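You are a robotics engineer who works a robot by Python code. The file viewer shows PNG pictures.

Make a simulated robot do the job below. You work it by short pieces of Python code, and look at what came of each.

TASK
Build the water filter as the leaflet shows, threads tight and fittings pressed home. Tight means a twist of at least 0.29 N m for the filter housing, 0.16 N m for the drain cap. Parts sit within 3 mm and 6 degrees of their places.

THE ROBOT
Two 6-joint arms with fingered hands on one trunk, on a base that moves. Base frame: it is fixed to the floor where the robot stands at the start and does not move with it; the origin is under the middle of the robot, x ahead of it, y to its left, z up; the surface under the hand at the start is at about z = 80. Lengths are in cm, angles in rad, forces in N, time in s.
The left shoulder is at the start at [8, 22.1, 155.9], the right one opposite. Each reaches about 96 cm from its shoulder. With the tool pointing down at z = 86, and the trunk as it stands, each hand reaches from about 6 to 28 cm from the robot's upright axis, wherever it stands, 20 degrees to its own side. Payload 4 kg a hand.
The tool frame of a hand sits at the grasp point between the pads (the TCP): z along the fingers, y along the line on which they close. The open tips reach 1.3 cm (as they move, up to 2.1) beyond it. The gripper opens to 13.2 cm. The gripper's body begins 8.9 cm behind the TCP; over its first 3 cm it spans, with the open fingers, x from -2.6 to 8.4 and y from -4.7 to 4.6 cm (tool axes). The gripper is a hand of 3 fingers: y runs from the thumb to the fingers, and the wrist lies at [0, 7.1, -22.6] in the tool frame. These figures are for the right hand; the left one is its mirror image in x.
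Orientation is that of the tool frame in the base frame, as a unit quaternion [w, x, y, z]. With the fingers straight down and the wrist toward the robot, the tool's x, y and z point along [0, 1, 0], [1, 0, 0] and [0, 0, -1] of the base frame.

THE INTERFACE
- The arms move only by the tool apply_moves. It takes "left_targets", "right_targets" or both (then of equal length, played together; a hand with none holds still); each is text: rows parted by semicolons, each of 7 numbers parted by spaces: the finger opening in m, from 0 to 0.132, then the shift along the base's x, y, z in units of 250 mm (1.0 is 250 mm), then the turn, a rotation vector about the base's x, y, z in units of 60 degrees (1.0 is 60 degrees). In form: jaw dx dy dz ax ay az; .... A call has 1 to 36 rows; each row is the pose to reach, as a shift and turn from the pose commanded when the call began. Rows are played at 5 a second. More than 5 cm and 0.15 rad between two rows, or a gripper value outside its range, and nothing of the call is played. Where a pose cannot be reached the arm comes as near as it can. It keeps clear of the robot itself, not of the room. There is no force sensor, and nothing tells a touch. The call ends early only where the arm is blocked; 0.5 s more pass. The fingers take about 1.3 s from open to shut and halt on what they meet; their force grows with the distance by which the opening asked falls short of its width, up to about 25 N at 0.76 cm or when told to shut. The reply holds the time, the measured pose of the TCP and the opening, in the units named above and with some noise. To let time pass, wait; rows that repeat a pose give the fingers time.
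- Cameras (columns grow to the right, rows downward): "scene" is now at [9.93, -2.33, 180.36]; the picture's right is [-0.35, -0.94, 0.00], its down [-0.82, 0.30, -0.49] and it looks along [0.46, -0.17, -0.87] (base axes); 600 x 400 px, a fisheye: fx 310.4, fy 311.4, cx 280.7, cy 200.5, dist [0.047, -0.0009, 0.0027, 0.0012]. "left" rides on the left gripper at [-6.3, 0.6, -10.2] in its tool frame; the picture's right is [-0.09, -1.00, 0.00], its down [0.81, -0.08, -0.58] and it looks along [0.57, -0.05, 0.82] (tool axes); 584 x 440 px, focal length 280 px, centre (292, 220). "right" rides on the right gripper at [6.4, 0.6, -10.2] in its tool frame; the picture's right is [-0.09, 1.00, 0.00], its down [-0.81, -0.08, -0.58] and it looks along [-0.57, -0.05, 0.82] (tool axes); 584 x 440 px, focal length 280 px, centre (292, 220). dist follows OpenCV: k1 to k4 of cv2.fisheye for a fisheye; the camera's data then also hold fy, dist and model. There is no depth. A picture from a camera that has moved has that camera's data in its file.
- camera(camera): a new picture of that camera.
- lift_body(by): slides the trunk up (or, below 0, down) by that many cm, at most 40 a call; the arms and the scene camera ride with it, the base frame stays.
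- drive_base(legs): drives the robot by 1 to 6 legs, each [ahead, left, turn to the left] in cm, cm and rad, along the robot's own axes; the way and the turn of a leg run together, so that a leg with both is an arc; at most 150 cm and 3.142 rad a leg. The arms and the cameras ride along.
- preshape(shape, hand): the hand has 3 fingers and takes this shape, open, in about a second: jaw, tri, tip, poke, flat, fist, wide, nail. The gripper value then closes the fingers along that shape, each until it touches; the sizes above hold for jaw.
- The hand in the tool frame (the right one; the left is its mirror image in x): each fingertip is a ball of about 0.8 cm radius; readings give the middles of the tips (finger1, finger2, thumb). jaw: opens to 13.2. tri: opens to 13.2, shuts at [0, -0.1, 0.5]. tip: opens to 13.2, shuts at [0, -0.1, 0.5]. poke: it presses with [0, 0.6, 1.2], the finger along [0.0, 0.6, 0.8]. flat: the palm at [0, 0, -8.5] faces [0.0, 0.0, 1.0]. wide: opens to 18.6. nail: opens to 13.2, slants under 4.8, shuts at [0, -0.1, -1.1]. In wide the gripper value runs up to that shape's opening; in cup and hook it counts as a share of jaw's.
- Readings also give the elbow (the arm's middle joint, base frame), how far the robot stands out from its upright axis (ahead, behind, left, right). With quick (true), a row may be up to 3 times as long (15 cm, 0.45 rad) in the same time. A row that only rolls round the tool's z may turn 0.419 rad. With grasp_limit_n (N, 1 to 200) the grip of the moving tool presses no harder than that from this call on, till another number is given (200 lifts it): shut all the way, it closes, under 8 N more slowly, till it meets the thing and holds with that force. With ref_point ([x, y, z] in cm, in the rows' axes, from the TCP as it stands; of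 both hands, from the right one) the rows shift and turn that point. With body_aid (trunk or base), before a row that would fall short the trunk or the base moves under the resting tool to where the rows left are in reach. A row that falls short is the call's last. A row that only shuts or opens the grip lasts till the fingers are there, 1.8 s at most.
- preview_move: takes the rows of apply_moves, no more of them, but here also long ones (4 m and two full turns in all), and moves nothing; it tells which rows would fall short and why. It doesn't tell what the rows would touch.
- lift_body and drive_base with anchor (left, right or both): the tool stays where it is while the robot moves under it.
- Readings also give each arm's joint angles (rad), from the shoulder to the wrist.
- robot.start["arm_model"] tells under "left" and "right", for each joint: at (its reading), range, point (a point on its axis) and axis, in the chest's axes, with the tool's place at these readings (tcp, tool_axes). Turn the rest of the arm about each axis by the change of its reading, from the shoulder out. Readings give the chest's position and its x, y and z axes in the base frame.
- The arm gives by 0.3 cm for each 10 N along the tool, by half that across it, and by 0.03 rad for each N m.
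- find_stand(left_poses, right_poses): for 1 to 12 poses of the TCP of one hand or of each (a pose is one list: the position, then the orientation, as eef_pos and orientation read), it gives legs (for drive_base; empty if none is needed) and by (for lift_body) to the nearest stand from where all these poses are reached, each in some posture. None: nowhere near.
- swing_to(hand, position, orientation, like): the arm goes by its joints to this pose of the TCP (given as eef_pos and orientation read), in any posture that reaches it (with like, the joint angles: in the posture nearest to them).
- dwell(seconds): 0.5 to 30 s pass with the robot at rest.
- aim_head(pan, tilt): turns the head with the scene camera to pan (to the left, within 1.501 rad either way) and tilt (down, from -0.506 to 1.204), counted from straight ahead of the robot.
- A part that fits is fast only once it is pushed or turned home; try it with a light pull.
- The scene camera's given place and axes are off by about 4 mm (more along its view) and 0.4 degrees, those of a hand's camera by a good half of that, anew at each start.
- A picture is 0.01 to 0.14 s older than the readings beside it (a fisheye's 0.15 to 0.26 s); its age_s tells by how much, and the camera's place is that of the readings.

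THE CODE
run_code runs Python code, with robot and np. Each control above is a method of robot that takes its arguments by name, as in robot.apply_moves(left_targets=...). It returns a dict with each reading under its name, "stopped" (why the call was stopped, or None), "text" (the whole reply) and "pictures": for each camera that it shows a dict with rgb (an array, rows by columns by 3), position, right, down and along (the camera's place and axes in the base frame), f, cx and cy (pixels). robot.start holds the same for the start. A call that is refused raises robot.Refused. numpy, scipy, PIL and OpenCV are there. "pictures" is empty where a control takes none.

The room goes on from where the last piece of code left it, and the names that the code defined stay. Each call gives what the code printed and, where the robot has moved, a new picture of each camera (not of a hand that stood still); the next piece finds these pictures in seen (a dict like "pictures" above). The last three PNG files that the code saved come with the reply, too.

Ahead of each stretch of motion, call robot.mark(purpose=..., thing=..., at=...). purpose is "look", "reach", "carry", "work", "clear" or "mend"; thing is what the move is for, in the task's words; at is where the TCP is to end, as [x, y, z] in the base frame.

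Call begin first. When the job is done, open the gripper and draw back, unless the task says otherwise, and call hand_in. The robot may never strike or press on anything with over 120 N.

Request:
begin()

```text
The code runs in /workdir/runs/start0.
clock: 0.0
left_eef_pos: [60.11, 22.08, 94.32]
left_orientation: [-0.001, 0.707, 0.707, 0.0]
left_grip_width: 13.19
left_shape: jaw
left_fingertips: [[-1.18, 7.44, 0.52], [1.2, 7.47, 0.47], [0.0, -7.5, 0.35]]
left_joint angles: [0.0, 0.677, 0.0, 0.651, 0.0, -2.023, 0.0]
left_elbow: [34.47, 22.23, 129.02]
right_eef_pos: [59.93, -22.1, 94.28]
right_orientation: [-0.001, 0.707, 0.707, -0.001]
right_grip_width: 13.2
right_shape: jaw
right_fingertips: [[1.2, 7.37, 0.47], [-1.11, 7.43, 0.54], [0.05, -7.47, 0.4]]
right_joint angles: [0.0, 0.675, 0.0, 0.653, 0.0, -2.023, 0.0]
right_elbow: [34.5, -22.15, 129.11]
trunk travel left (down, up): [-81.1, 2.9]
robot x, y, heading: [-0.02, 0.38, -0.002]
stands out: [72.6, 29.0, 29.2, 29.3]
chest position: [0.52, 0.1, 155.84]
chest axes: [[1.0, 0.0, -0.0036], [0.0, 1.0, 0.0], [0.0036, 0.0, 1.0]]
head pan, tilt: [-0.356, 1.052]
at 0 s; pictures: scene, right, left
```

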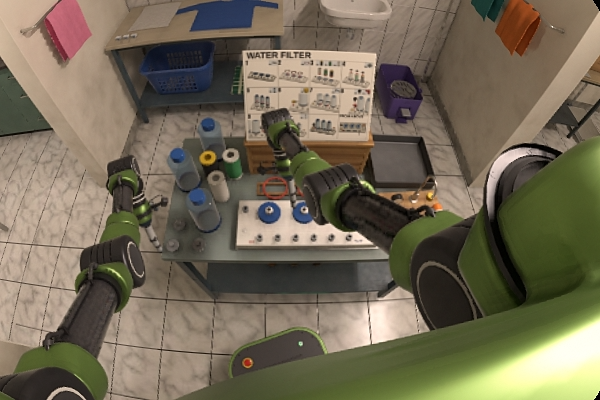

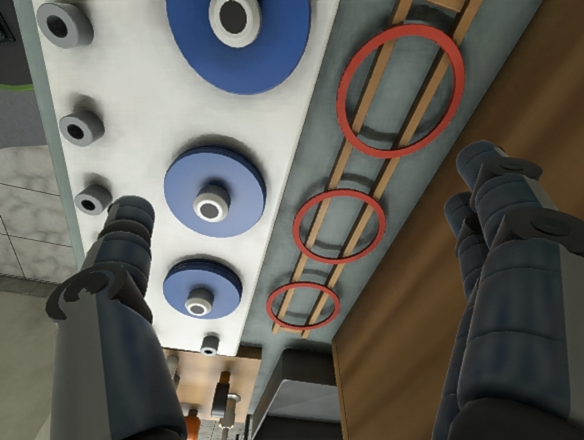

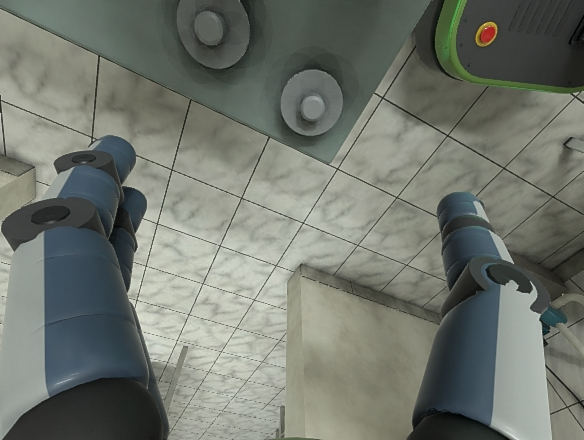

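```python
from PIL import Image
import cv2, json
print(robot.start.keys())
s=robot.start['pictures']['scene']
print({k:v for k,v in s.items() if k!='rgb'})
im=Image.fromarray(s['rgb'])
im.crop((230,40,390,150)).resize((1280,880),Image.LANCZOS).save('a.png')
im.crop((150,100,450,280)).resize((1500,900),Image.LANCZOS).save('b.png')
print(robot.start['arm_model'])
print(robot.start['text'])
```

```text
dict_keys(['stopped', 'text', 'clock', 'left_eef_pos', 'left_orientation', 'left_grip_width', 'left_shape', 'left_fingertips', 'left_joint angles', 'left_elbow', 'right_eef_pos', 'right_orientation', 'right_grip_width', 'right_shape', 'right_fingertips', 'right_joint angles', 'right_elbow', 'trunk travel left (down, up)', 'robot x, y, heading', 'stands out', 'chest position', 'chest axes', 'head pan, tilt', 'pictures', 'arm_model'])
{'position': array([  9.93,  -2.33, 180.36]), 'right': array([-0.348 , -0.9375,  0.0012]), 'down': array([-0.8158,  0.3021, -0.4931]), 'along': array([ 0.4619, -0.1726, -0.87  ]), 'f': 310.4, 'cx': 280.7, 'cy': 200.5, 'fy': 311.4, 'dist': array([ 0.047 , -0.0009,  0.0027,  0.0012]), 'model': 'fisheye', 'age_s': 0.258}
{'left': {'at': [0.0, 0.67632, 0.0, 0.65153, 0.0, -2.02353, 0.0], 'range': [[-1.8675, 1.8675], [-1.15192, 2.16421], [0.0, 0.0], [0.03491, 2.56563], [-2.86234, 2.86234], [-2.00713, 2.00713], [-3.00197, 3.00197]], 'point': [[7.4, 22.08, 10.4], [7.44, 22.08, 0.04], [14.51, 22.09, -8.71], [33.97, 22.09, -26.73], [43.7, 22.09, -33.02], [66.29, 22.09, -38.53], [61.83, 22.09, -43.92]], 'axis': [[-0.0036, 0.0, 1.0], [0.0, -1.0, 0.0], [0.0, 0.0, 0.0], [0.0, -1.0, 0.0], [-0.9715, 0.0, 0.2371], [0.0, -1.0, 0.0], [0.6382, 0.0001, 0.7699]], 'slides': [False, False, False, False, False, False, False], 'tcp': [59.36, 22.09, -61.13], 'tool_axes': [[0.0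, 1.0, 0.0], [1.0, 0.0, 0.006], [0.006, 0.0, -1.0]]}, 'right': {'at': [0.0, 0.67579, 0.0, 0.65206, 0.0, -2.02353, 0.00017], 'range': [[-1.8675, 1.8675], [-1.15192, 2.16421], [0.0, 0.0], [0.03491, 2.56563], [-2.86234, 2.86234], [-2.00713, 2.00713], [-3.00197, 3.00197]], 'point': [[7.4, -22.08, 10.4], [7.44, -22.08, 0.04], [14.51, -22.08, -8.71], [33.95, -22.08, -26.75], [43.68, -22.08, -33.03], [66.28, -22.08, -38.55], [61.81, -22.08, -43.93]], 'axis': [[0.0036, 0.0, -1.0], [0.0, -1.0, 0.0], [0.0, 0.0, 0.0], [0.0, -1.0, 0.0], [0.9715, 0.0, -0.2371], [0.0, -1.0, 0.0], [-0.6382, 0.0, -0.7699]], 'slides': [False, False, False, False, False, False, False], 'tcp': [59.34, -22.08, -61.15], 'tool_axes': [[0.0001, 1.0, -0.0001], [1.0, -0.0001, 0.006], [0.006, -0.0001, -1.0]]}}
clock: 0.0
left_eef_pos: [60.11, 22.08, 94.32]
left_orientation: [-0.001, 0.707, 0.707, 0.0]
left_grip_width: 13.19
left_shape: jaw
left_fingertips: [[-1.18, 7.44, 0.52], [1.2, 7.47, 0.47], [0.0, -7.5, 0.35]]
left_joint angles: [0.0, 0.677, 0.0, 0.651, 0.0, -2.023, 0.0]
left_elbow: [34.47, 22.23, 129.02]
right_eef_pos: [59.93, -22.1, 94.28]
right_orientation: [-0.001, 0.707, 0.707, -0.001]
right_grip_width: 13.2
right_shape: jaw
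right_fingertips: [[1.2, 7.37, 0.47], [-1.11, 7.43, 0.54], [0.05, -7.47, 0.4]]
right_joint angles: [0.0, 0.675, 0.0, 0.653, 0.0, -2.023, 0.0]
right_elbow: [34.5, -22.15, 129.11]
trunk travel left (down, up): [-81.1, 2.9]
robot x, y, heading: [-0.02, 0.38, -0.002]
stands out: [72.6, 29.0, 29.2, 29.3]
chest position: [0.52, 0.1, 155.84]
chest axes: [[1.0, 0.0, -0.0036], [0.0, 1.0, 0.0], [0.0036, 0.0, 1.0]]
head pan, tilt: [-0.356, 1.052]
at 0 s; pictures: a.png, b.png
```

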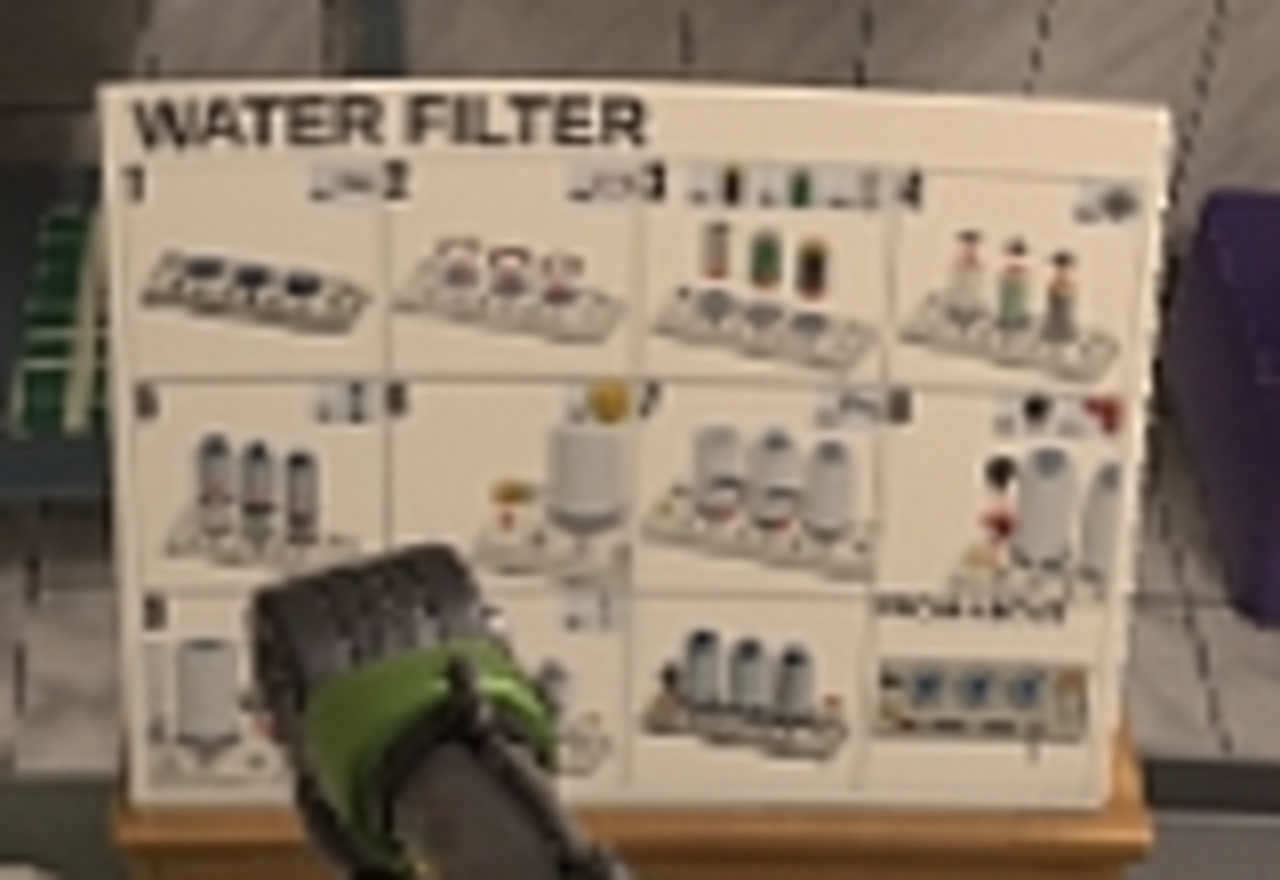

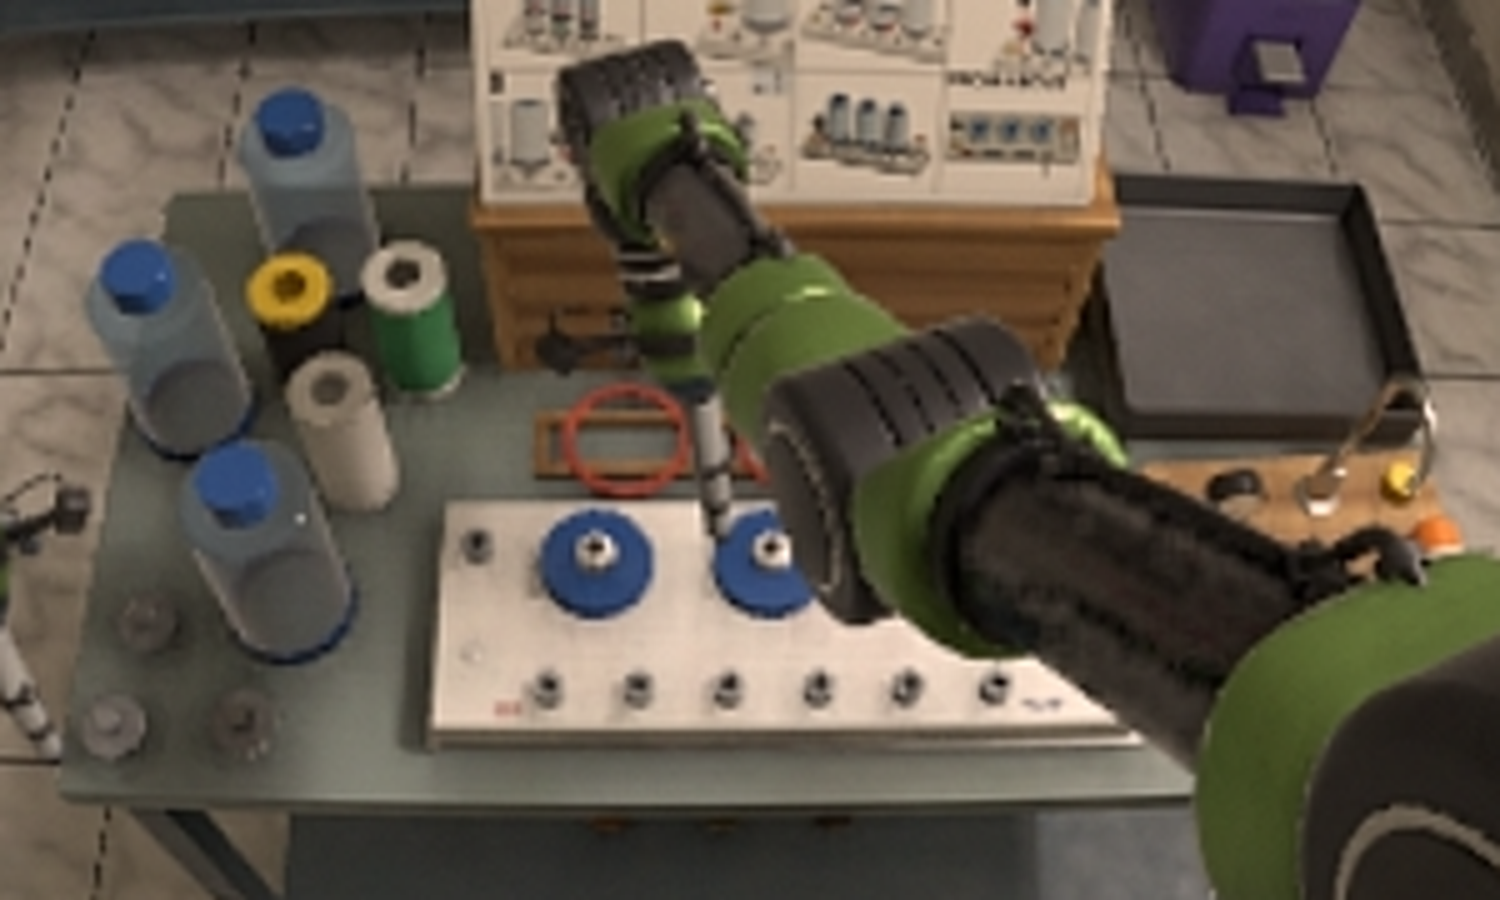

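```python
import numpy as np
from scipy.spatial.transform import Rotation as Rot
from scipy.optimize import least_squares
np.set_printoptions(precision=3,suppress=True,linewidth=160)
def ray(p,u,v):
    if p.get('model')=='fisheye':
        x=(u-p['cx'])/p['f']; y=(v-p['cy'])/p['fy']
        td=np.hypot(x,y); k=p['dist']; t=td
        for i in range(20):
            t=td/(1+k[0]*t**2+k[1]*t**4+k[2]*t**6+k[3]*t**8)
        d=np.array([x/td*np.sin(t),y/td*np.sin(t),np.cos(t)]) if td>1e-9 else np.array([0,0,1.])
    else:
        d=np.array([(u-p['cx'])/p['f'],(v-p['cy'])/p['f'],1.]); d/=np.linalg.norm(d)
    return np.array(p['position']),d[0]*np.array(p['right'])+d[1]*np.array(p['down'])+d[2]*np.array(p['along'])
def onz(p,u,v,z):
    o,d=ray(p,u,v); return o+d*(z-o[2])/d[2]
def proj(p,P):
    P=np.asarray(P,float)
    D=P-np.array(p['position']); x=D@np.array(p['right']); y=D@np.array(p['down']); z=D@np.array(p['along'])
    if p.get('model')=='fisheye':
        r=np.hypot(x,y)+1e-12; t=np.arctan2(r,z); k=p['dist']
        td=t*(1+k[0]*t**2+k[1]*t**4+k[2]*t**6+k[3]*t**8)
        return np.stack([p['cx']+p['f']*td*x/r,p['cy']+p['fy']*td*y/r],-1)
    return np.stack([p['cx']+p['f']*x/z,p['cy']+p['f']*y/z],-1)
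def tri(obs):
    A=np.zeros((3,3));b=np.zeros(3)
    for p,u,v in obs:
        o,d=ray(p,u,v); M=np.eye(3)-np.outer(d,d); A+=M;b+=M@o
    X=np.linalg.solve(A,b)
    return X,[np.round(proj(p,X)-[u,v],1) for p,u,v in obs]
S0=robot.start['pictures']['scene'];R0=robot.start['pictures']['right'];L0=robot.start['pictures']['left']
def B(u,v): return (150+(u+.5)/5-.5,100+(v+.5)/5-.5)
for n,(u,v),z in [('bench FL',(60,795),80),('bench front r',(1190,802),80),('bench BL',(172,197),80),('plate FL',(432,728),82),('plate BL',(447,503),82),('chest FL',(500,368),80),('chest FR',(1050,372),80),('tray FL',(1125,438),80),('tray FR',(1440,440),80),('head1',(597,565),83),('head2',(768,565),83)]:
    print(n,onz(S0,*B(u,v),z))
print('bench corner',tri([(S0,*B(60,795)),(L0,332,164)]))
print('cap',tri([(S0,*B(112,722)),(L0,312,107)]))
print('head1 spigot',tri([(S0,*B(596,548)),(R0,232,15)]))
print('head2 spigot',tri([(S0,*B(770,548)),(R0,209,209)]))
print({k:v for k,v in R0.items() if k!='rgb'})
def rect(p,corn,W,H):
    pass
Image.fromarray(R0['rgb']).resize((1168,880),Image.LANCZOS).save('a.png')
```

```text
bench FL [55.794 25.316 80.   ]
bench front r [ 27.891 -48.991  80.   ]
bench BL [106.817   6.71   80.   ]
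plate FL [51.09  -1.504 82.   ]
plate BL [67.575 -7.565 82.   ]
chest FL [ 78.987 -15.054  80.   ]
chest FR [ 63.635 -56.     80.   ]
tray FL [ 56.031 -58.817  80.   ]
tray FR [ 46.456 -85.019  80.   ]
head1 [ 58.467 -16.069  83.   ]
head2 [ 54.264 -27.398  83.   ]
bench corner (array([55.884, 25.665, 80.109]), [array([-1., -0.]), array([ 1.3, -3.9])])
cap (array([58.723, 20.224, 82.649]), [array([-1. ,  0.2]), array([ 0.6, -5.6])])
head1 spigot (array([ 57.565, -15.524,  87.431]), [array([-0.8,  0.1]), array([-0.1,  7.2])])
head2 spigot (array([ 53.429, -26.725,  87.054]), [array([-0.5,  0.6]), array([1.8, 3.2])])
{'position': array([ 60.56, -15.85, 104.4 ]), 'right': array([ 0.996, -0.094, -0.002]), 'down': array([-0.075, -0.815,  0.575]), 'along': array([-0.056, -0.573, -0.818]), 'f': 279.7, 'cx': 292.0, 'cy': 220.0, 'age_s': 0.082}
at 0 s; pictures: a.png
```

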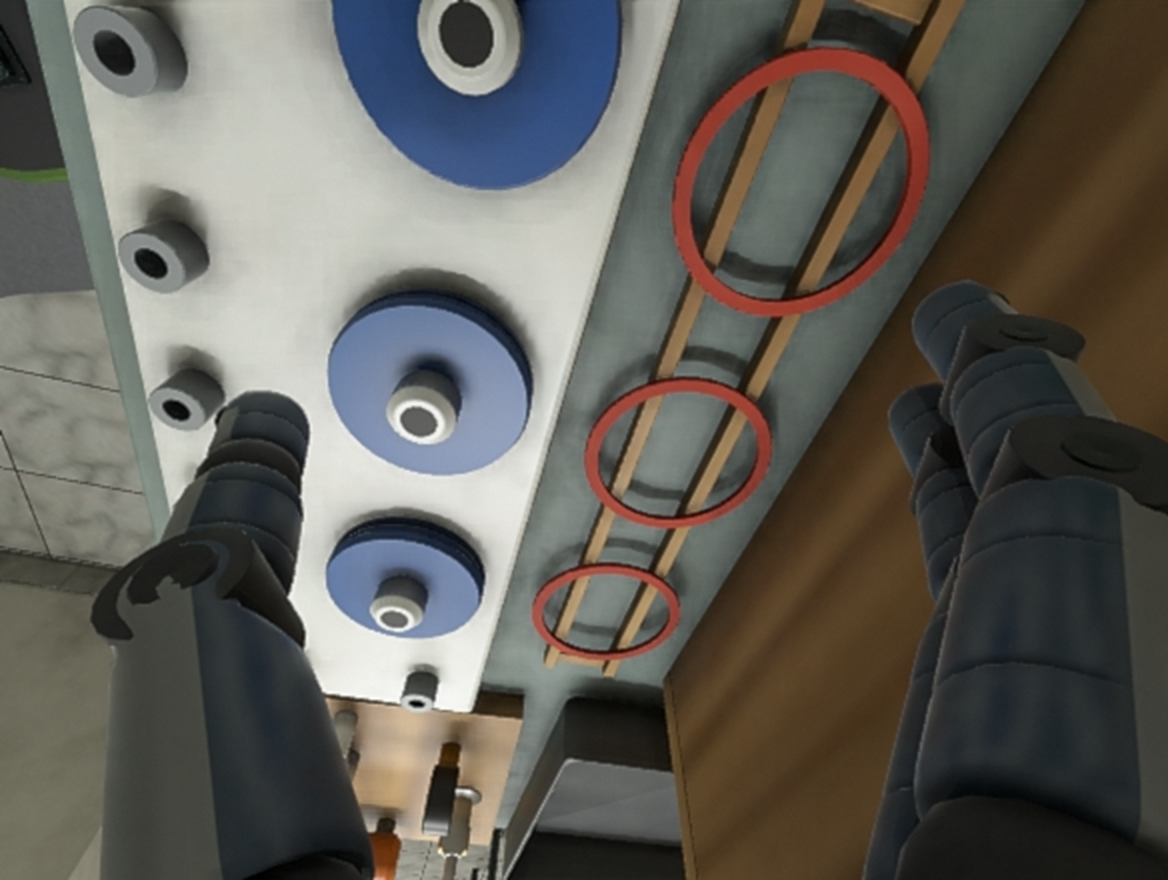

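```python
TH=np.radians(-20.4)
RB=Rot.from_euler('z',TH).as_matrix()
def W(p): return np.asarray(p,float)@RB.T   # bench->base
def Bn(p): return np.asarray(p,float)@RB    # base->bench
def onu(p,u,v,U):
    o,d=ray(p,u,v);o=Bn(o);d=Bn(d); return o+d*(U-o[0])/d[0]
print('chest top',onu(S0,*B(472,215),78.5),onu(S0,*B(1118,222),78.5))
def A(u,v): return (230+(u+.5)/8-.5,40+(v+.5)/8-.5)
for U in (79,81,83): print(U,onu(S0,*A(132,808),U),onu(S0,*A(1105,805),U))
for U in (88,92,96,100,104): print(U,onu(S0,*A(98,88),U),onu(S0,*A(1172,108),U))
for n,(u,v),z in [('bench FL',(60,795),80),('bench front r',(1190,802),80),('bench BL',(172,197),80),('plate FL',(432,728),82.5),('plate BL',(447,503),82.5),('chest FL',(500,368),80),('chest FR',(1050,372),80),('tray FL',(1125,438),80),('tray FR',(1440,440),80),('head1',(597,565),85),('head2',(768,565),85),
  ('hs1 base',(293,608),80),('hs2 base',(197,408),80),('hs3 base',(327,262),80),('white base',(360,478),80),('green base',(425,370),80),('cap1',(112,727),81),('cap2',(243,725),81),('cap3',(150,625),81),('board BL',(1145,465),82),('board BR',(1420,452),82)]:
    print(n,Bn(onz(S0,*B(u,v),z)))
for n,(u,v),U in [('hs1top',(235,483),56.5),('hs2top',(137,272),76),('white',(333,385),68),('green',(405,275),79.5),('yellow',(290,287),79)]:
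    print(n,onu(S0,*B(u,v),U))

AM=robot.start['arm_model']
def rotm(a,t): return Rot.from_rotvec(np.asarray(a)*t).as_matrix()
JI=[0,1,3,4,5,6]
def fk_chest(h,q,full=False):
    m=AM[h];R=np.eye(3);t=np.zeros(3);pts=[];axs=[]
    for i in JI:
        a=np.array(m['axis'][i]);a/=np.linalg.norm(a);p=np.array(m['point'][i])
        pts.append(R@p+t);axs.append(R@a)
        th=q[i]-m['at'][i];K=np.array([[0,-a[2],a[1]],[a[2],0,-a[0]],[-a[1],a[0],0]])
        Ri=np.eye(3)+np.sin(th)*K+(1-np.cos(th))*K@K
        t=t+R@(p-Ri@p);R=R@Ri
    P=R@np.array(m['tcp'])+t;RR=R@np.array(m['tool_axes']).T
    return (P,RR,pts,axs) if full else (P,RR)
def q2R(q): return Rot.from_quat([q[1],q[2],q[3],q[0]]).as_matrix()
def R2q(R):
    x=Rot.from_matrix(R).as_quat();return [float(x[3]),float(x[0]),float(x[1]),float(x[2])]
def chest_of(r):
    U,_,Vt=np.linalg.svd(np.array(r['chest axes']).T)
    return np.array(r['chest position'],float),U@Vt
def ik(h,P,R,q0,ch):
    Pc=ch[1].T@(P-ch[0]);Rc=ch[1].T@R;q=np.array(q0,float)
    for it in range(60):
        p,r,pts,axs=fk_chest(h,q,True)
        e=np.r_[(Pc-p)/30,Rot.from_matrix(Rc@r.T).as_rotvec()]
        if np.linalg.norm(e)<2e-4:break
        J=np.array([np.r_[np.cross(a,p-pt)/30,a] for a,pt in zip(axs,pts)]).T
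        dq=J.T@np.linalg.solve(J@J.T+1e-4*np.eye(6),e)
        dq*=min(1,0.4/np.abs(dq).max())
        q[JI]+=dq
    return q,np.linalg.norm(e)
def margin(h,q):
    rg=np.array(AM[h]['range'])[JI];x=np.array(q)[JI]
    return np.minimum(x-rg[:,0],rg[:,1]-x)
r=robot.camera(camera='scene');print(r.keys());print(r['text'])
```

```text
chest top [78.5  13.7  99.48] [ 78.5   -30.928  99.481]
79 [79.    12.985 99.948] [ 79.    -28.691 100.824]
81 [81.    13.325 97.613] [ 81.    -29.561  98.515]
83 [83.    13.664 95.278] [ 83.    -30.431  96.206]
88 [ 88.     12.396 129.678] [ 88.    -26.568 130.003]
92 [ 92.     12.968 127.075] [ 92.    -27.998 127.417]
96 [ 96.     13.539 124.472] [ 96.    -29.428 124.831]
100 [100.     14.11  121.869] [100.    -30.858 122.244]
104 [104.     14.681 119.266] [104.    -32.288 119.658]
bench FL [43.47  43.176 80.   ]
bench front r [ 43.219 -36.197  80.   ]
bench BL [97.778 43.523 80.   ]
plate FL [48.215 16.322 82.5  ]
plate BL [65.69  16.386 82.5  ]
chest FL [79.281 13.423 80.   ]
chest FR [ 79.164 -30.306  80.   ]
tray FL [ 73.019 -35.597  80.   ]
tray FR [ 73.178 -63.494  80.   ]
head1 [59.368  5.236 85.   ]
head2 [59.378 -6.6   85.   ]
hs1 base [58.335 27.571 80.   ]
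hs2 base [75.705 37.484 80.   ]
hs3 base [90.112 28.572 80.   ]
white base [69.274 23.599 80.   ]
green base [79.126 19.369 80.   ]
cap1 [48.352 39.624 81.   ]
cap2 [48.768 29.962 81.   ]
cap3 [56.348 37.937 81.   ]
board BL [ 69.363 -36.091  82.   ]
board BR [ 70.763 -60.023  82.   ]
hs1top [ 56.5    26.62  101.096]
hs2top [76.    37.67  97.082]
white [68.    22.965 94.485]
green [79.5   19.437 91.658]
yellow [79.    28.074 91.083]
dict_keys(['stopped', 'text', 'taken', 'pictures'])
taken
at 0 s; pictures: none, as the robot has not moved
```

```python
from scipy.spatial.transform import Slerp
from scipy.ndimage import gaussian_filter1d
ST={'r':robot.start}
CMD={h:[np.array(robot.start[h+'_eef_pos'],float),q2R([0,.70711,.70711,0]),13.2] for h in('left','right')}
CMD['left'][0]=np.array([60.05,22.08,94.3]);CMD['right'][0]=np.array([60.0,-22.09,94.3])
def meas(h,r=None):
    r=r or ST['r'];return np.array(r[h+'_eef_pos'],float),q2R(r[h+'_orientation'])
def sync(h):
    CMD[h][0],CMD[h][1]=meas(h)
RD=np.array([[0,1,0],[1,0,0],[0,0,-1.]]).T
def Rz(d): return Rot.from_euler('z',d,degrees=True).as_matrix()
def Rx(d): return Rot.from_euler('x',d,degrees=True).as_matrix()
def Ry(d): return Rot.from_euler('y',d,degrees=True).as_matrix()
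def down(psi): return RB@Rz(psi)@RD      # tool down, rolled psi (deg, ccw from above) from bench-forward
def dense(start,keys,blend=3.0,v=4.0,w=0.13):
    """keys: (P,R,jaw[,v[,w]]) -> dense path with a time measure in rows"""
    Ps=[start[0]];Qs=[Rot.from_matrix(start[1]).as_quat()];Js=[start[2]];T=[0.];cur=start
    for k in keys:
        P=cur[0] if k[0] is None else np.asarray(k[0],float);R=cur[1] if k[1] is None else k[1];J=cur[2] if k[2] is None else k[2]
        vv=k[3] if len(k)>3 and k[3] else v; ww=k[4] if len(k)>4 else w
        rv=Rot.from_matrix(R@cur[1].T).as_rotvec()
        t=max(np.linalg.norm(P-cur[0])/vv,np.linalg.norm(rv)/ww,abs(J-cur[2])/2.0,1e-3)
        n=max(1,int(np.ceil(t*20)))
        for i in range(1,n+1):
            a=i/n;Ps.append(cur[0]+(P-cur[0])*a);q=(Rot.from_rotvec(rv*a)*Rot.from_matrix(cur[1])).as_quat()
            Qs.append(q if q@Qs[-1]>0 else -q);Js.append(cur[2]+(J-cur[2])*a);T.append(T[-1]+t/n)
        cur=(P,R,J)
    return np.array(T),np.c_[np.array(Ps),np.array(Qs),np.array(Js)]
def plan(h,keys,sig=0.6,n=None,start=None,**kw):
    start=start or CMD[h]
    T,X=dense(start,keys,**kw)
    pad=2*sig;dt=0.05
    tt=np.arange(-pad-4*sig-1,T[-1]+pad+4*sig+1,dt)
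    Y=np.stack([np.interp(tt,T,X[:,i]) for i in range(8)],1)
    if sig>0:Y=gaussian_filter1d(Y,sig/dt,axis=0,mode='nearest')
    t0,t1=-pad*0.75,T[-1]+pad*0.75
    N=n or max(1,int(np.ceil(t1-t0)))
    ts=t0+(t1-t0)*np.arange(1,N+1)/N
    Z=np.stack([np.interp(ts,tt,Y[:,i]) for i in range(8)],1);Z[-1]=X[-1]
    return [(z[:3],Rot.from_quat(z[3:7]).as_matrix(),z[7]) for z in Z]
def check(h,rows,q0=None,ch=None,verbose=True):
    q=np.array(q0 if q0 is not None else ST['r'][h+'_joint angles'],float);ch=ch or chest_of(ST['r'])
    mm=np.full(6,9.);emax=0;jump=0;bad=[]
    for i,(P,R,J) in enumerate(rows):
        qn,e=ik(h,P,R,q,ch);m=margin(h,qn);mm=np.minimum(mm,m);emax=max(emax,e);jump=max(jump,np.abs(qn-q).max());q=qn
        if m.min()<0 or e>2e-3:bad.append(i)
    if verbose:print(h,len(rows),'rows; margins',np.round(mm,2),'err %.4f jump %.2f'%(emax,jump),'bad',bad,'end q',np.round(q,2))
    return q,mm,bad
def rowtxt(h,rows,base=None):
    P0,R0=(base or CMD[h])[:2];out=[]
    for P,R,J in rows:
        d=(P-P0)/25;a=Rot.from_matrix(R@R0.T).as_rotvec()/np.radians(60)
        out.append('%.5f %.5f %.5f %.5f %.5f %.5f %.5f'%(min(max(J,0),13.2)/100,*d,*a))
    return '; '.join(out)
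def report(h):
    P,R=meas(h);e=Rot.from_matrix(R@CMD[h][1].T).as_rotvec()
    print(' ',h,'at',np.round(Bn(P),2),'err',np.round(Bn(P-CMD[h][0]),2),'rot',np.round(np.degrees(Bn(e)),1),'grip',ST['r'][h+'_grip_width'],'q',ST['r'][h+'_joint angles'])
PIC={}
def play(left=None,right=None,quiet=False,**kw):
    rows={h:list(x) for h,x in(('left',left),('right',right)) if x}
    N=max(len(x) for x in rows.values())
    for h in rows:rows[h]+= [rows[h][-1]]*(N-len(rows[h]))
    k=int(np.ceil(N/36));sz=int(np.ceil(N/k))
    for i in range(0,N,sz):
        r=robot.apply_moves(**{h+'_targets':rowtxt(h,x[i:i+sz]) for h,x in rows.items()},**kw)
        ST['r']=r;PIC.update(r.get('pictures',{}))
        for h,x in rows.items():
            l=x[i:i+sz][-1];CMD[h]=[np.array(l[0],float),l[1],l[2]]
        if r['stopped']:
            print('STOPPED:',r['stopped']);print(r['text'][:600])
            for h in rows:report(h)
            return r
    if not quiet:
        for h in rows:report(h)
    return r
def snap(c):
    p=robot.camera(camera=c)['pictures'][c];PIC[c]=p;return p
def snapavg(c,n=4):
    ps=[snap(c) for i in range(n)];p=dict(ps[-1])
    p['rgb']=np.clip(np.mean([x['rgb'].astype(float) for x in ps],0)+.5,0,255).astype(np.uint8)
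    for k in('position','right','down','along'):p[k]=np.mean([x[k] for x in ps],0)
    return p
CAMT={}
for h in('left','right'):
    p=robot.start['pictures'][h];P,R=meas(h,robot.start)
    C=np.stack([p['right'],p['down'],p['along']],1);U,_,Vt=np.linalg.svd(R.T@C)
    CAMT[h]=(R.T@(p['position']-P),U@Vt);print(h,CAMT[h])
def cam_pose(h,pos,along,right):
    a=np.array(along,float);a/=np.linalg.norm(a);r=np.array(right,float);r-=a*(a@r);r/=np.linalg.norm(r)
    C=RB@np.stack([r,np.cross(a,r),a],1);R=C@CAMT[h][1].T
    return W(pos)-R@CAMT[h][0],R
LC=np.array([86.5,-8,113.2]);LN=np.array([-.88,0,.47])
P,R=cam_pose('right',LC+26*LN,-LN,[0,0,1])
print(Bn(P),RB.T@R)
rows=plan('right',[(CMD['right'][0]+[-1,0,7],None,None),(P,R,None)])
check('right',rows)
print(robot.preview_move(right_targets=rowtxt('right',rows))['text'])
```

```text
left (array([ -6.385,   0.585, -10.29 ]), array([[-0.092,  0.816,  0.571],
       [-0.996, -0.075, -0.053],
       [-0.001, -0.573,  0.819]]))
right (array([  6.25 ,   0.601, -10.122]), array([[-0.094, -0.814, -0.573],
       [ 0.996, -0.077, -0.053],
       [-0.001, -0.575,  0.818]]))
[ 74.1    -7.316 119.8  ] [[-0.549  0.422  0.721]
 [ 0.814  0.077  0.575]
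 [ 0.187  0.903 -0.386]]
right 13 rows; margins [ 1.47  1.44  0.65  2.44 -0.29  2.57] err 0.0001 jump 0.20 bad [0, 1, 2, 3, 4, 5, 6, 7, 8] end q [ 0.4   0.29  0.    1.81  0.42 -1.78 -0.43]
right hand would fall short: row 1, 2, 3, 4, 5, 6, 7, 8, 9, 10, 11, 12, 13 (row 1: joint 5 at its end (1 is at the shoulder); short by 1.1 cm and 0.0 rad; another posture of the arm reaches the last pose; with body_aid the robot looks for a place from which the rows are in reach)
right fingertips at the last pose, as now bent (base frame): [[70.0, -31.9, 126.6], [70.6, -34.2, 126.2], [63.9, -32.0, 113.0]]
at 0 s; pictures: scene
```

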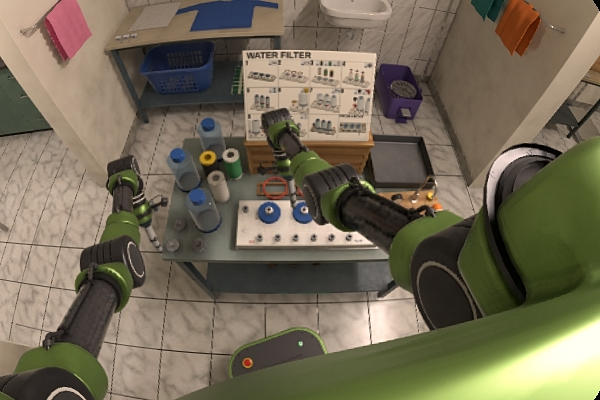

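```python
def fk(h,q,ch=None):
    ch=ch or chest_of(ST['r']);P,R=fk_chest(h,q);return ch[0]+ch[1]@P,ch[1]@R
def jkeys(h,qs,jaw=None,n=8,end=None,start=None,q0=None):
    """keys along joint-space lines; the small model offset at both ends is blended out"""
    st=start or CMD[h]
    q0,_=ik(h,st[0],st[1],q0 if q0 is not None else ST['r'][h+'_joint angles'],chest_of(ST['r']))
    keys=[];j0=st[2];tot=len(qs)*n
    for k,q1 in enumerate(qs):
        for i in range(1,n+1):
            P,R=fk(h,q0+(np.array(q1)-q0)*i/n);keys.append((P,R,None if jaw is None else j0+(jaw-j0)*(k*n+i)/tot))
        q0=np.array(q1)
    return keys
def handpts(h,J):
    s=1 if h=='right' else -1;y=J/2+.8;pts=[]
    for x,sg in((1.2,1),(-1.2,1),(0,-1)):
        pts+=[(x,sg*y,.5,.85),(x,sg*(y*.8+1.2),-2.5,1.1),(x,sg*(y*.5+2.6),-5.5,1.3),(x,sg*3.6,-8.9,1.3)]
    pts+=[(0,0,-11,3),(0,2.5,-12,2.8),(0,-2.5,-12,2.6),(s*6.6,.6,-11,2.2),(s*4,1,-13,1.8),(0,3,-16,4),(0,7.1,-22.6,6)]
    return np.array(pts,float)
OBS={'bench':('box',(43.3,-66,76),(98,43.4,80)),'chest':('box',(78.5,-31,80),(98,13.8,99.6)),'plate':('box',(48,-35,80),(66,16.5,82.6)),
 'leaf':('leaf',),'hs1':('cyl',58,27.4,4.6,80,100.5),'hs2':('cyl',75.5,37.5,4.6,80,100.5),'hs3':('cyl',90,28.5,4.6,80,100.5),
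 'white':('cyl',69,23.4,2.8,80,94),'green':('cyl',79,19.3,2.8,80,94),'black':('cyl',78.5,28,2.8,80,94)}
def sd(o,X):
    if o[0]=='box':
        lo,hi=np.array(o[1]),np.array(o[2]);d=np.maximum(lo-X,X-hi);return np.linalg.norm(np.maximum(d,0),axis=1)+np.minimum(d.max(1),0)
    if o[0]=='cyl':
        d=np.c_[np.hypot(X[:,0]-o[1],X[:,1]-o[2])-o[3],np.maximum(o[4]-X[:,2],X[:,2]-o[5])];return np.linalg.norm(np.maximum(d,0),axis=1)+np.minimum(d.max(1),0)
    if o[0]=='leaf':
        D=X-LC;Y=np.c_[D@LN,D[:,1],D@np.array([.47,0,.88])];return sd(('box',(-1,-21.5,-15.5),(0.2,21.5,15.5)),Y)
def clear(h,rows,skip=(),thr=4,extra=None):
    res={}
    for i,(P,R,J) in enumerate(rows):
        hp=handpts(h,J)
        if extra is not None:hp=np.r_[hp,extra]
        X=Bn(P+hp[:,:3]@R.T)
        for n,o in OBS.items():
            if n in skip:continue
            d=sd(o,X)-hp[:,3];k=d.argmin()
            if d[k]<res.get(n,(thr,))[0]:res[n]=(round(float(d[k]),1),i,int(k))
    print('  clearance',res);return res
qg,e=ik('right',P,R,[0.4,.29,0,1.81,.42,-1.78,-.43],chest_of(ST['r']))
q0=np.array(ST['r']['right_joint angles']);qm=(q0+qg)/2;qm[5]=-1.8
rows=plan('right',jkeys('right',[qm,qg]))
check('right',rows);clear('right',rows)
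print([np.round(Bn(x[0]),0).tolist() for x in rows])
print(robot.preview_move(right_targets=rowtxt('right',rows))['text'])
```

```text
right 12 rows; margins [1.47 1.44 0.59 2.44 0.02 2.57] err 0.0002 jump 0.13 bad [] end q [ 0.4   0.29  0.    1.81  0.42 -1.78 -0.43]
  clearance {'chest': (-0.3, 3, 4), 'leaf': (-0.0, 4, 4)}
[[65.0, 0.0, 95.0], [66.0, 0.0, 95.0], [69.0, 0.0, 96.0], [71.0, 0.0, 98.0], [73.0, -0.0, 100.0], [74.0, -1.0, 102.0], [75.0, -2.0, 106.0], [76.0, -3.0, 109.0], [76.0, -5.0, 113.0], [75.0, -6.0, 116.0], [74.0, -7.0, 119.0], [74.0, -7.0, 120.0]]
every row is in reach
right fingertips at the last pose, as now bent (base frame): [[70.0, -31.9, 126.6], [70.6, -34.2, 126.2], [63.9, -32.0, 113.0]]
at 0 s; pictures: scene
```

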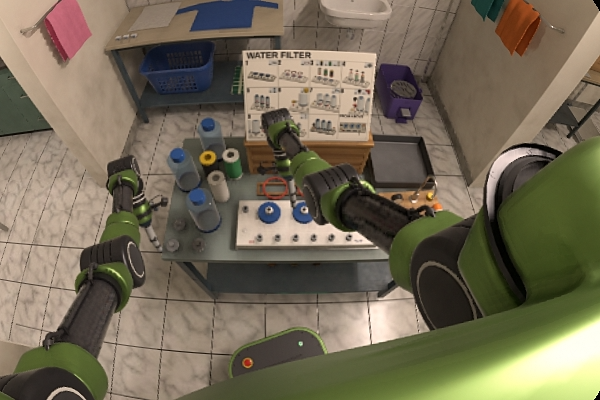

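```python
def slerp(Ra,Rb,a): return Rot.from_rotvec(a*Rot.from_matrix(Rb@Ra.T).as_rotvec()).as_matrix()@Ra
Ra=CMD['right'][1]
rows=plan('right',[(W([65,-1,98]),slerp(Ra,R,.5),None),(W([68,-4,110]),slerp(Ra,R,.93),None),(P,R,None)])
q,mm,bad=check('right',rows);c=clear('right',rows,thr=8)
if mm.min()>-0.03 and min(x[0] for x in c.values())>2.5:
    robot.mark(purpose='look',thing='leaflet',at=P.tolist())
    play(right=rows)
    p=snapavg('right');LF1=p
    Image.fromarray(np.rot90(p['rgb'],1)).resize((1100,1460),Image.LANCZOS).save('a.png')
```

```text
right 14 rows; margins [ 1.47  1.26  0.66  2.44 -0.03  2.57] err 0.0001 jump 0.22 bad [0, 1, 2] end q [ 0.4   0.29  0.    1.81  0.42 -1.78 -0.43]
  clearance {'chest': (6.0, 3, 4), 'leaf': (6.5, 3, 4)}
  right at [64.1   0.2  94.26] err [-10.     7.51 -25.54] rot [-37.8  54.1  -5.5] grip 13.2 q [0.007, 0.654, 0.0, 0.693, 0.005, -2.021, -0.01]
at 1 s; pictures: scene, a.png
```

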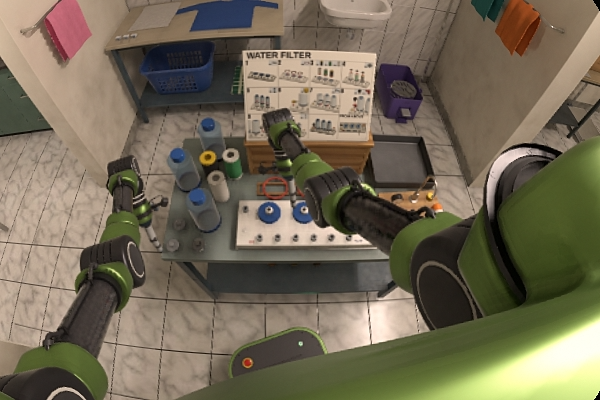

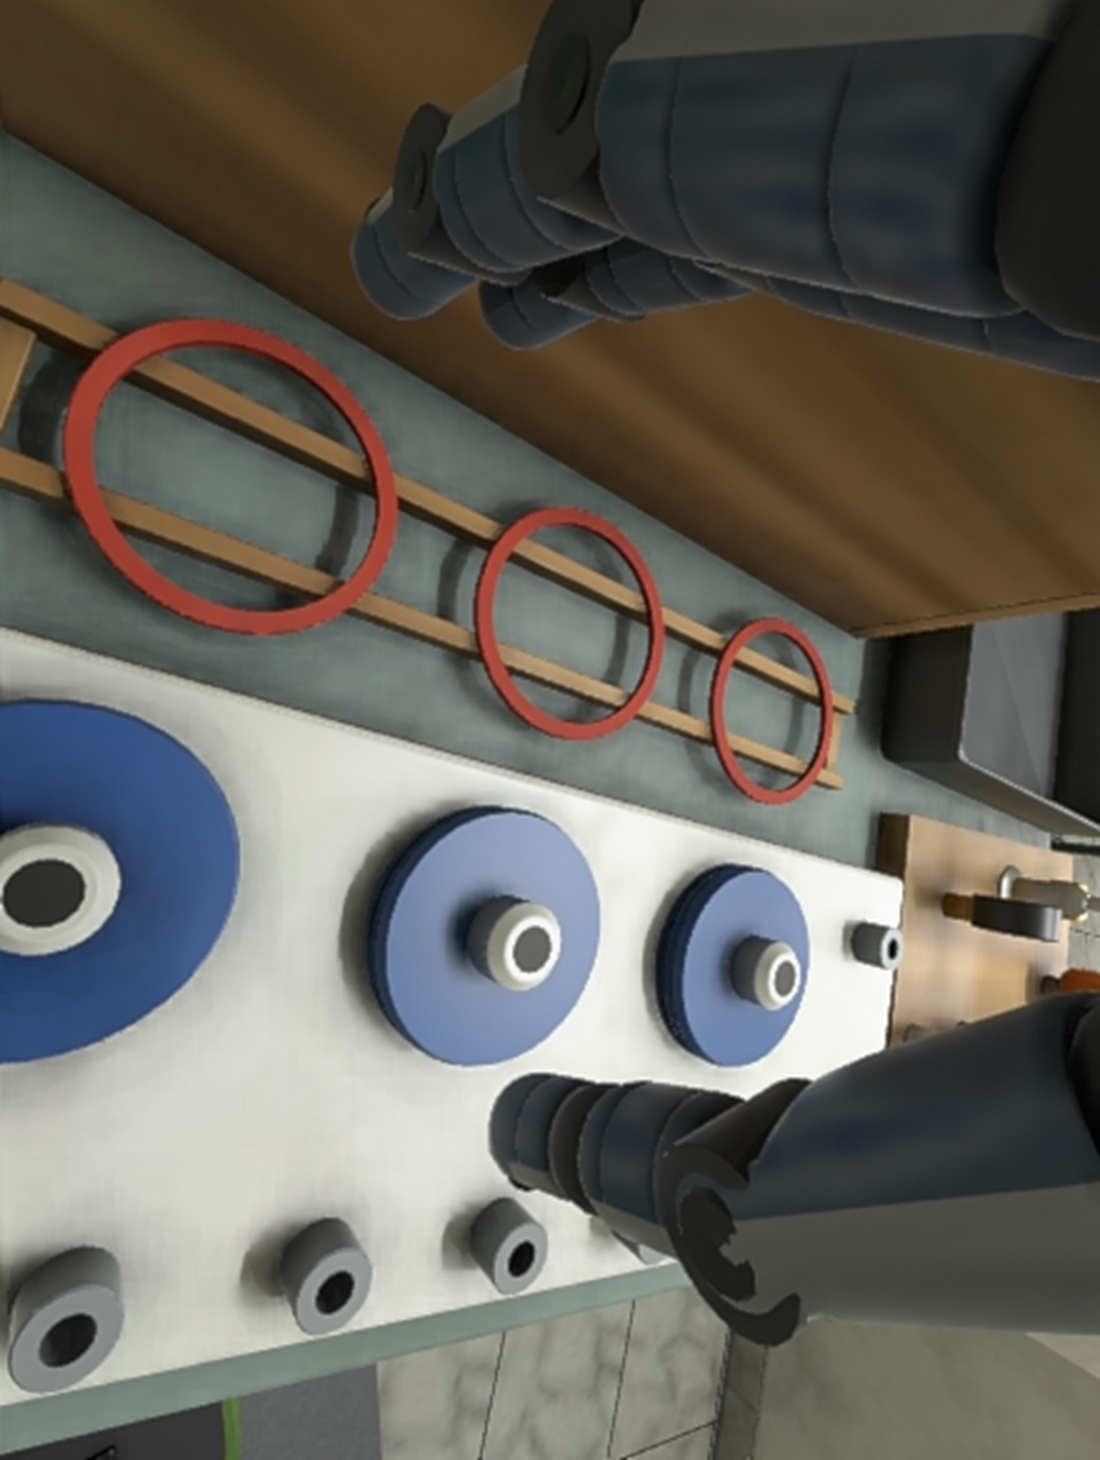

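```python
print(ST['r']['text'][:500]);print([k for k in ST['r'].keys()])
sync('right')
Ra=CMD['right'][1]
q0=np.array(ST['r']['right_joint angles'])
q1=q0+np.array([0.03,-.12,0,.25,0.03,.16,-0.03])
P1,R1=fk('right',q1);print(Bn(P1),fk('right',q0)[0]-CMD['right'][0])
rows=plan('right',[(P1,R1,None),(W([66.5,-2,101]),slerp(Ra,R,.7),None),(W([68,-4,110]),slerp(Ra,R,.97),None),(P,R,None)])
q=q0
for x in rows:
    q,e=ik('right',x[0],x[1],q,chest_of(ST['r']));print(np.round(q[5],3),end=' ')
c=clear('right',rows,thr=8)
print(robot.preview_move(right_targets=rowtxt('right',rows))['text'])
```

```text
clock: 0.9
left_eef_pos: [60.06, 22.05, 94.3]
left_orientation: [-0.001, 0.707, 0.707, 0.0]
left_grip_width: 13.19
left_shape: jaw
left_fingertips: [[-1.18, 7.44, 0.52], [1.2, 7.47, 0.47], [0.0, -7.5, 0.35]]
left_joint angles: [0.0, 0.677, 0.0, 0.649, 0.0, -2.023, 0.0]
left_elbow: [34.4, 22.21, 129.02]
right_eef_pos: [60.15, -22.16, 94.26]
right_orientation: [0.003, 0.707, 0.707, 0.012]
right_grip_width: 13.2
right_shape: jaw
right_fingertips: [[1.2, 7.37, 0.47], [-1.11, 7.43, 0.54], [0.05, -7.4
['stopped', 'text', 'clock', 'left_eef_pos', 'left_orientation', 'left_grip_width', 'left_shape', 'left_fingertips', 'left_joint angles', 'left_elbow', 'right_eef_pos', 'right_orientation', 'right_grip_width', 'right_shape', 'right_fingertips', 'right_joint angles', 'right_elbow', 'right hand out of reach, approached as far as the arm can', "right joints allow a turn about the tool's z of", 'trunk travel left (down, up)', 'robot x, y, heading', 'stands out', 'chest position', 'chest axes', 'head pan, tilt', 'pictures']
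[68.191  0.939 94.919] [-0.397  0.014  0.132]
-1.989 -1.954 -1.9 -1.866 -1.833 -1.782 -1.718 -1.666 -1.628 -1.617 -1.662 -1.724 -1.769 -1.785   clearance {'chest': (2.8, 3, 4), 'leaf': (3.5, 3, 4)}
every row is in reach
right fingertips at the last pose, as now bent (base frame): [[70.0, -31.9, 126.7], [70.6, -34.2, 126.2], [64.0, -32.0, 113.0]]
at 1 s; pictures: scene
```

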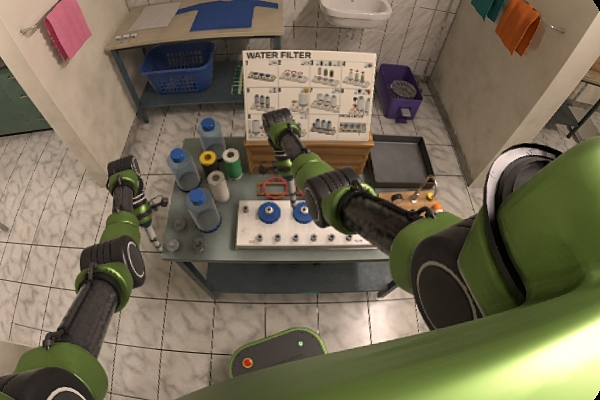

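```python
STD=set(robot.start.keys())
def play(left=None,right=None,quiet=False,**kw):
    rows={h:list(x) for h,x in(('left',left),('right',right)) if x}
    N=max(len(x) for x in rows.values())
    for h in rows:rows[h]+= [rows[h][-1]]*(N-len(rows[h]))
    k=int(np.ceil(N/36));sz=int(np.ceil(N/k))
    for i in range(0,N,sz):
        r=robot.apply_moves(**{h+'_targets':rowtxt(h,x[i:i+sz]) for h,x in rows.items()},**kw)
        ST['r']=r;PIC.update(r.get('pictures',{}))
        for h,x in rows.items():
            l=x[i:i+sz][-1];CMD[h]=[np.array(l[0],float),l[1],l[2]]
        ex={k_:r[k_] for k_ in r if k_ not in STD and 'joints allow' not in k_}
        if ex:print('  EXTRA',ex)
        if r['stopped'] or any('reach' in k_ for k_ in ex):
            print('STOPPED:',r['stopped'])
            for h in rows:report(h);sync(h)
            return False
    if not quiet:
        for h in rows:report(h)
    return True
rows=plan('right',[(P1+[-1.5,0,0],slerp(Ra,R1,1.6),None),(W([66.,-2,101]),slerp(Ra,R,.75),None),(W([68,-4,110]),slerp(Ra,R,.97),None),(P,R,None)])
q,mm,bad=check('right',rows);c=clear('right',rows,thr=8)
if not bad:
    robot.mark(purpose='look',thing='leaflet',at=P.tolist())
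    play(right=rows)
    p=snapavg('right');LF1=p
    Image.fromarray(np.rot90(p['rgb'],1)).resize((1100,1460),Image.LANCZOS).save('a.png')
```

```text
right 14 rows; margins [1.47 1.23 0.68 2.44 0.01 2.57] err 0.0002 jump 0.18 bad [] end q [ 0.4   0.29  0.    1.81  0.42 -1.78 -0.43]
  clearance {'chest': (4.3, 3, 4), 'leaf': (4.9, 4, 4)}
  right at [ 74.05  -7.47 120.08] err [-0.05 -0.15  0.28] rot [-0.2 -0.3 -0.3] grip 13.2 q [0.398, 0.276, 0.0, 1.841, 0.421, -1.794, -0.426]
at 5 s; pictures: scene, right, a.png
```

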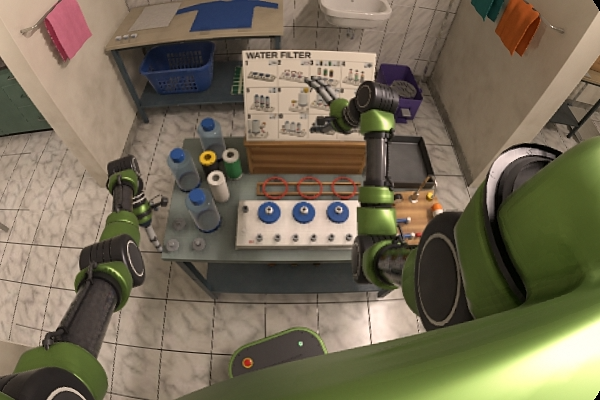

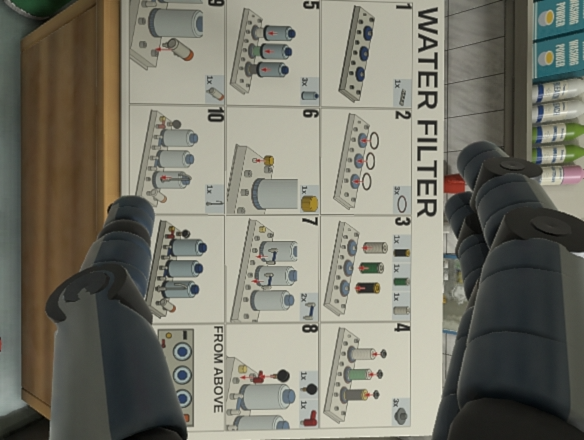

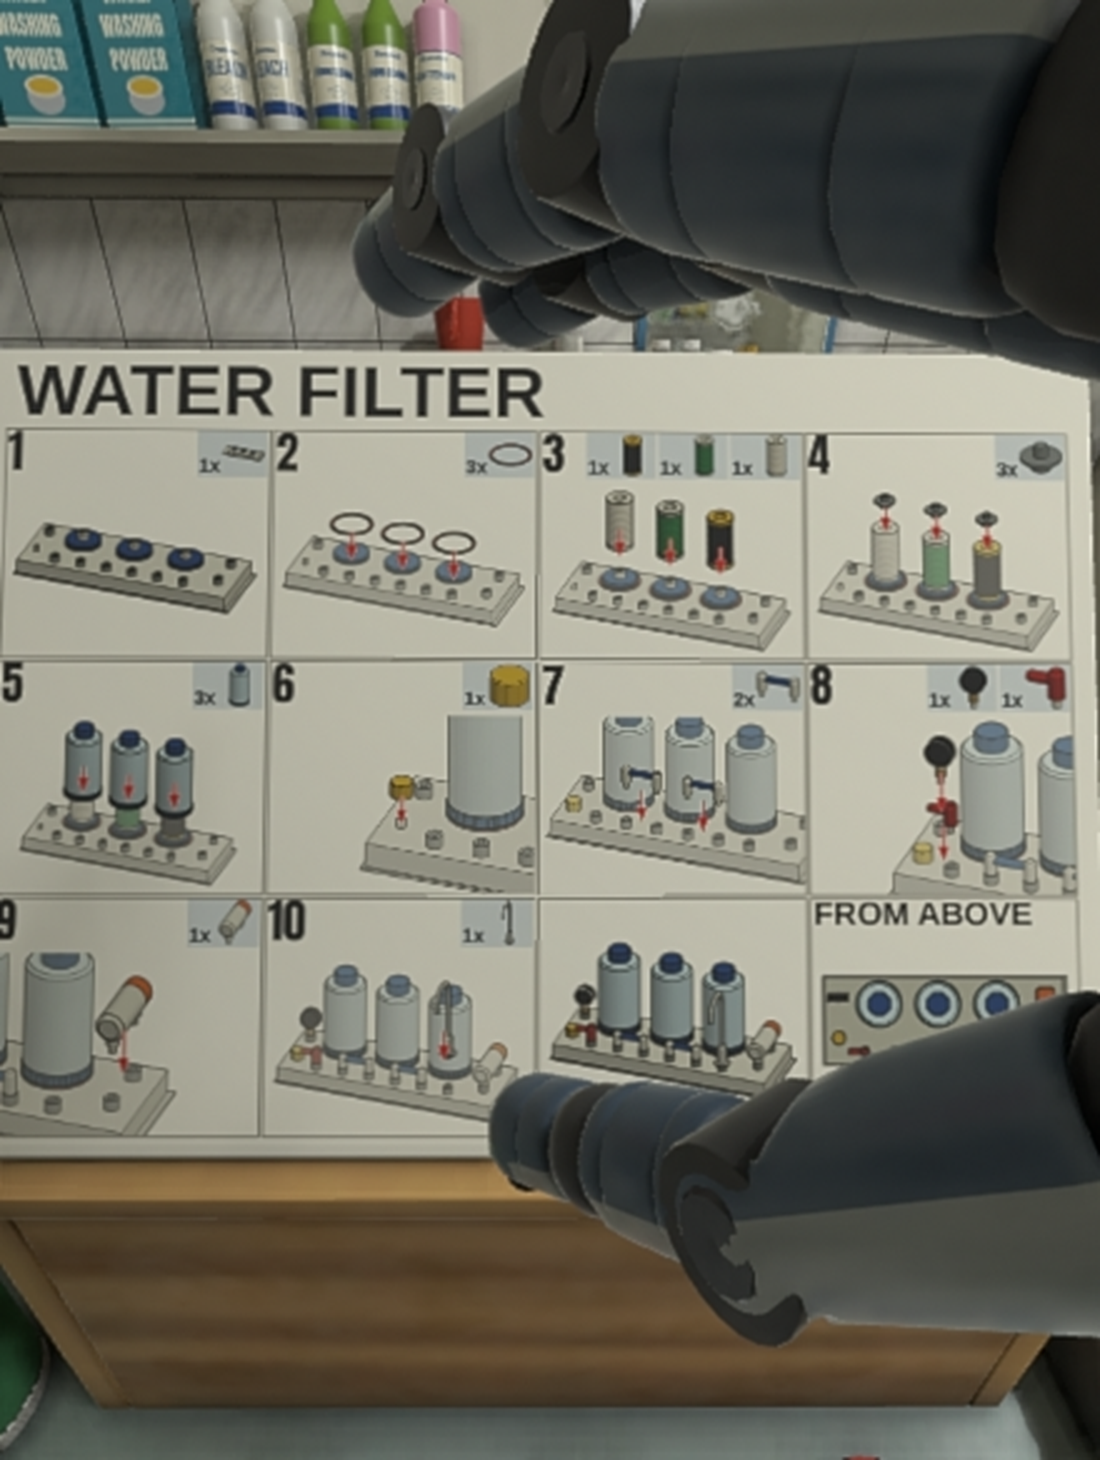

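```python
S1=snapavg('scene')
LU=np.array([.47,0,.88])
P2,R2=cam_pose('right',LC+17.5*LN-7.5*LU+np.array([0,-8,0]),-LN,[0,0,1])
rows=plan('right',[(P2,R2,None)])
q,mm,bad=check('right',rows);c=clear('right',rows,thr=8)
if not bad and min(x[0] for x in c.values())>2:
    robot.mark(purpose='look',thing='leaflet',at=P2.tolist())
    play(right=rows)
    p=snapavg('right');LF2=p
    Image.fromarray(np.rot90(p['rgb'],1)[120:460]).resize((1540,1190),Image.LANCZOS).save('a.png')
Image.fromarray(S1['rgb']).crop((230,150,460,270)).resize((1380,720),Image.LANCZOS).save('b.png')
```

```text
right 6 rows; margins [1.31 1.44 0.77 2.41 0.24 2.29] err 0.0000 jump 0.10 bad [] end q [ 0.55  0.34  0.    1.41  0.45 -1.53 -0.71]
  clearance {'leaf': (3.7, 5, 8), 'chest': (3.4, 5, 8)}
  right at [ 77.98 -15.46 109.24] err [-0.08 -0.14  0.04] rot [-0.1 -0.2 -0.1] grip 13.2 q [0.555, 0.328, 0.0, 1.438, 0.454, -1.538, -0.707]
at 7 s; pictures: scene, right, a.png, b.png
```

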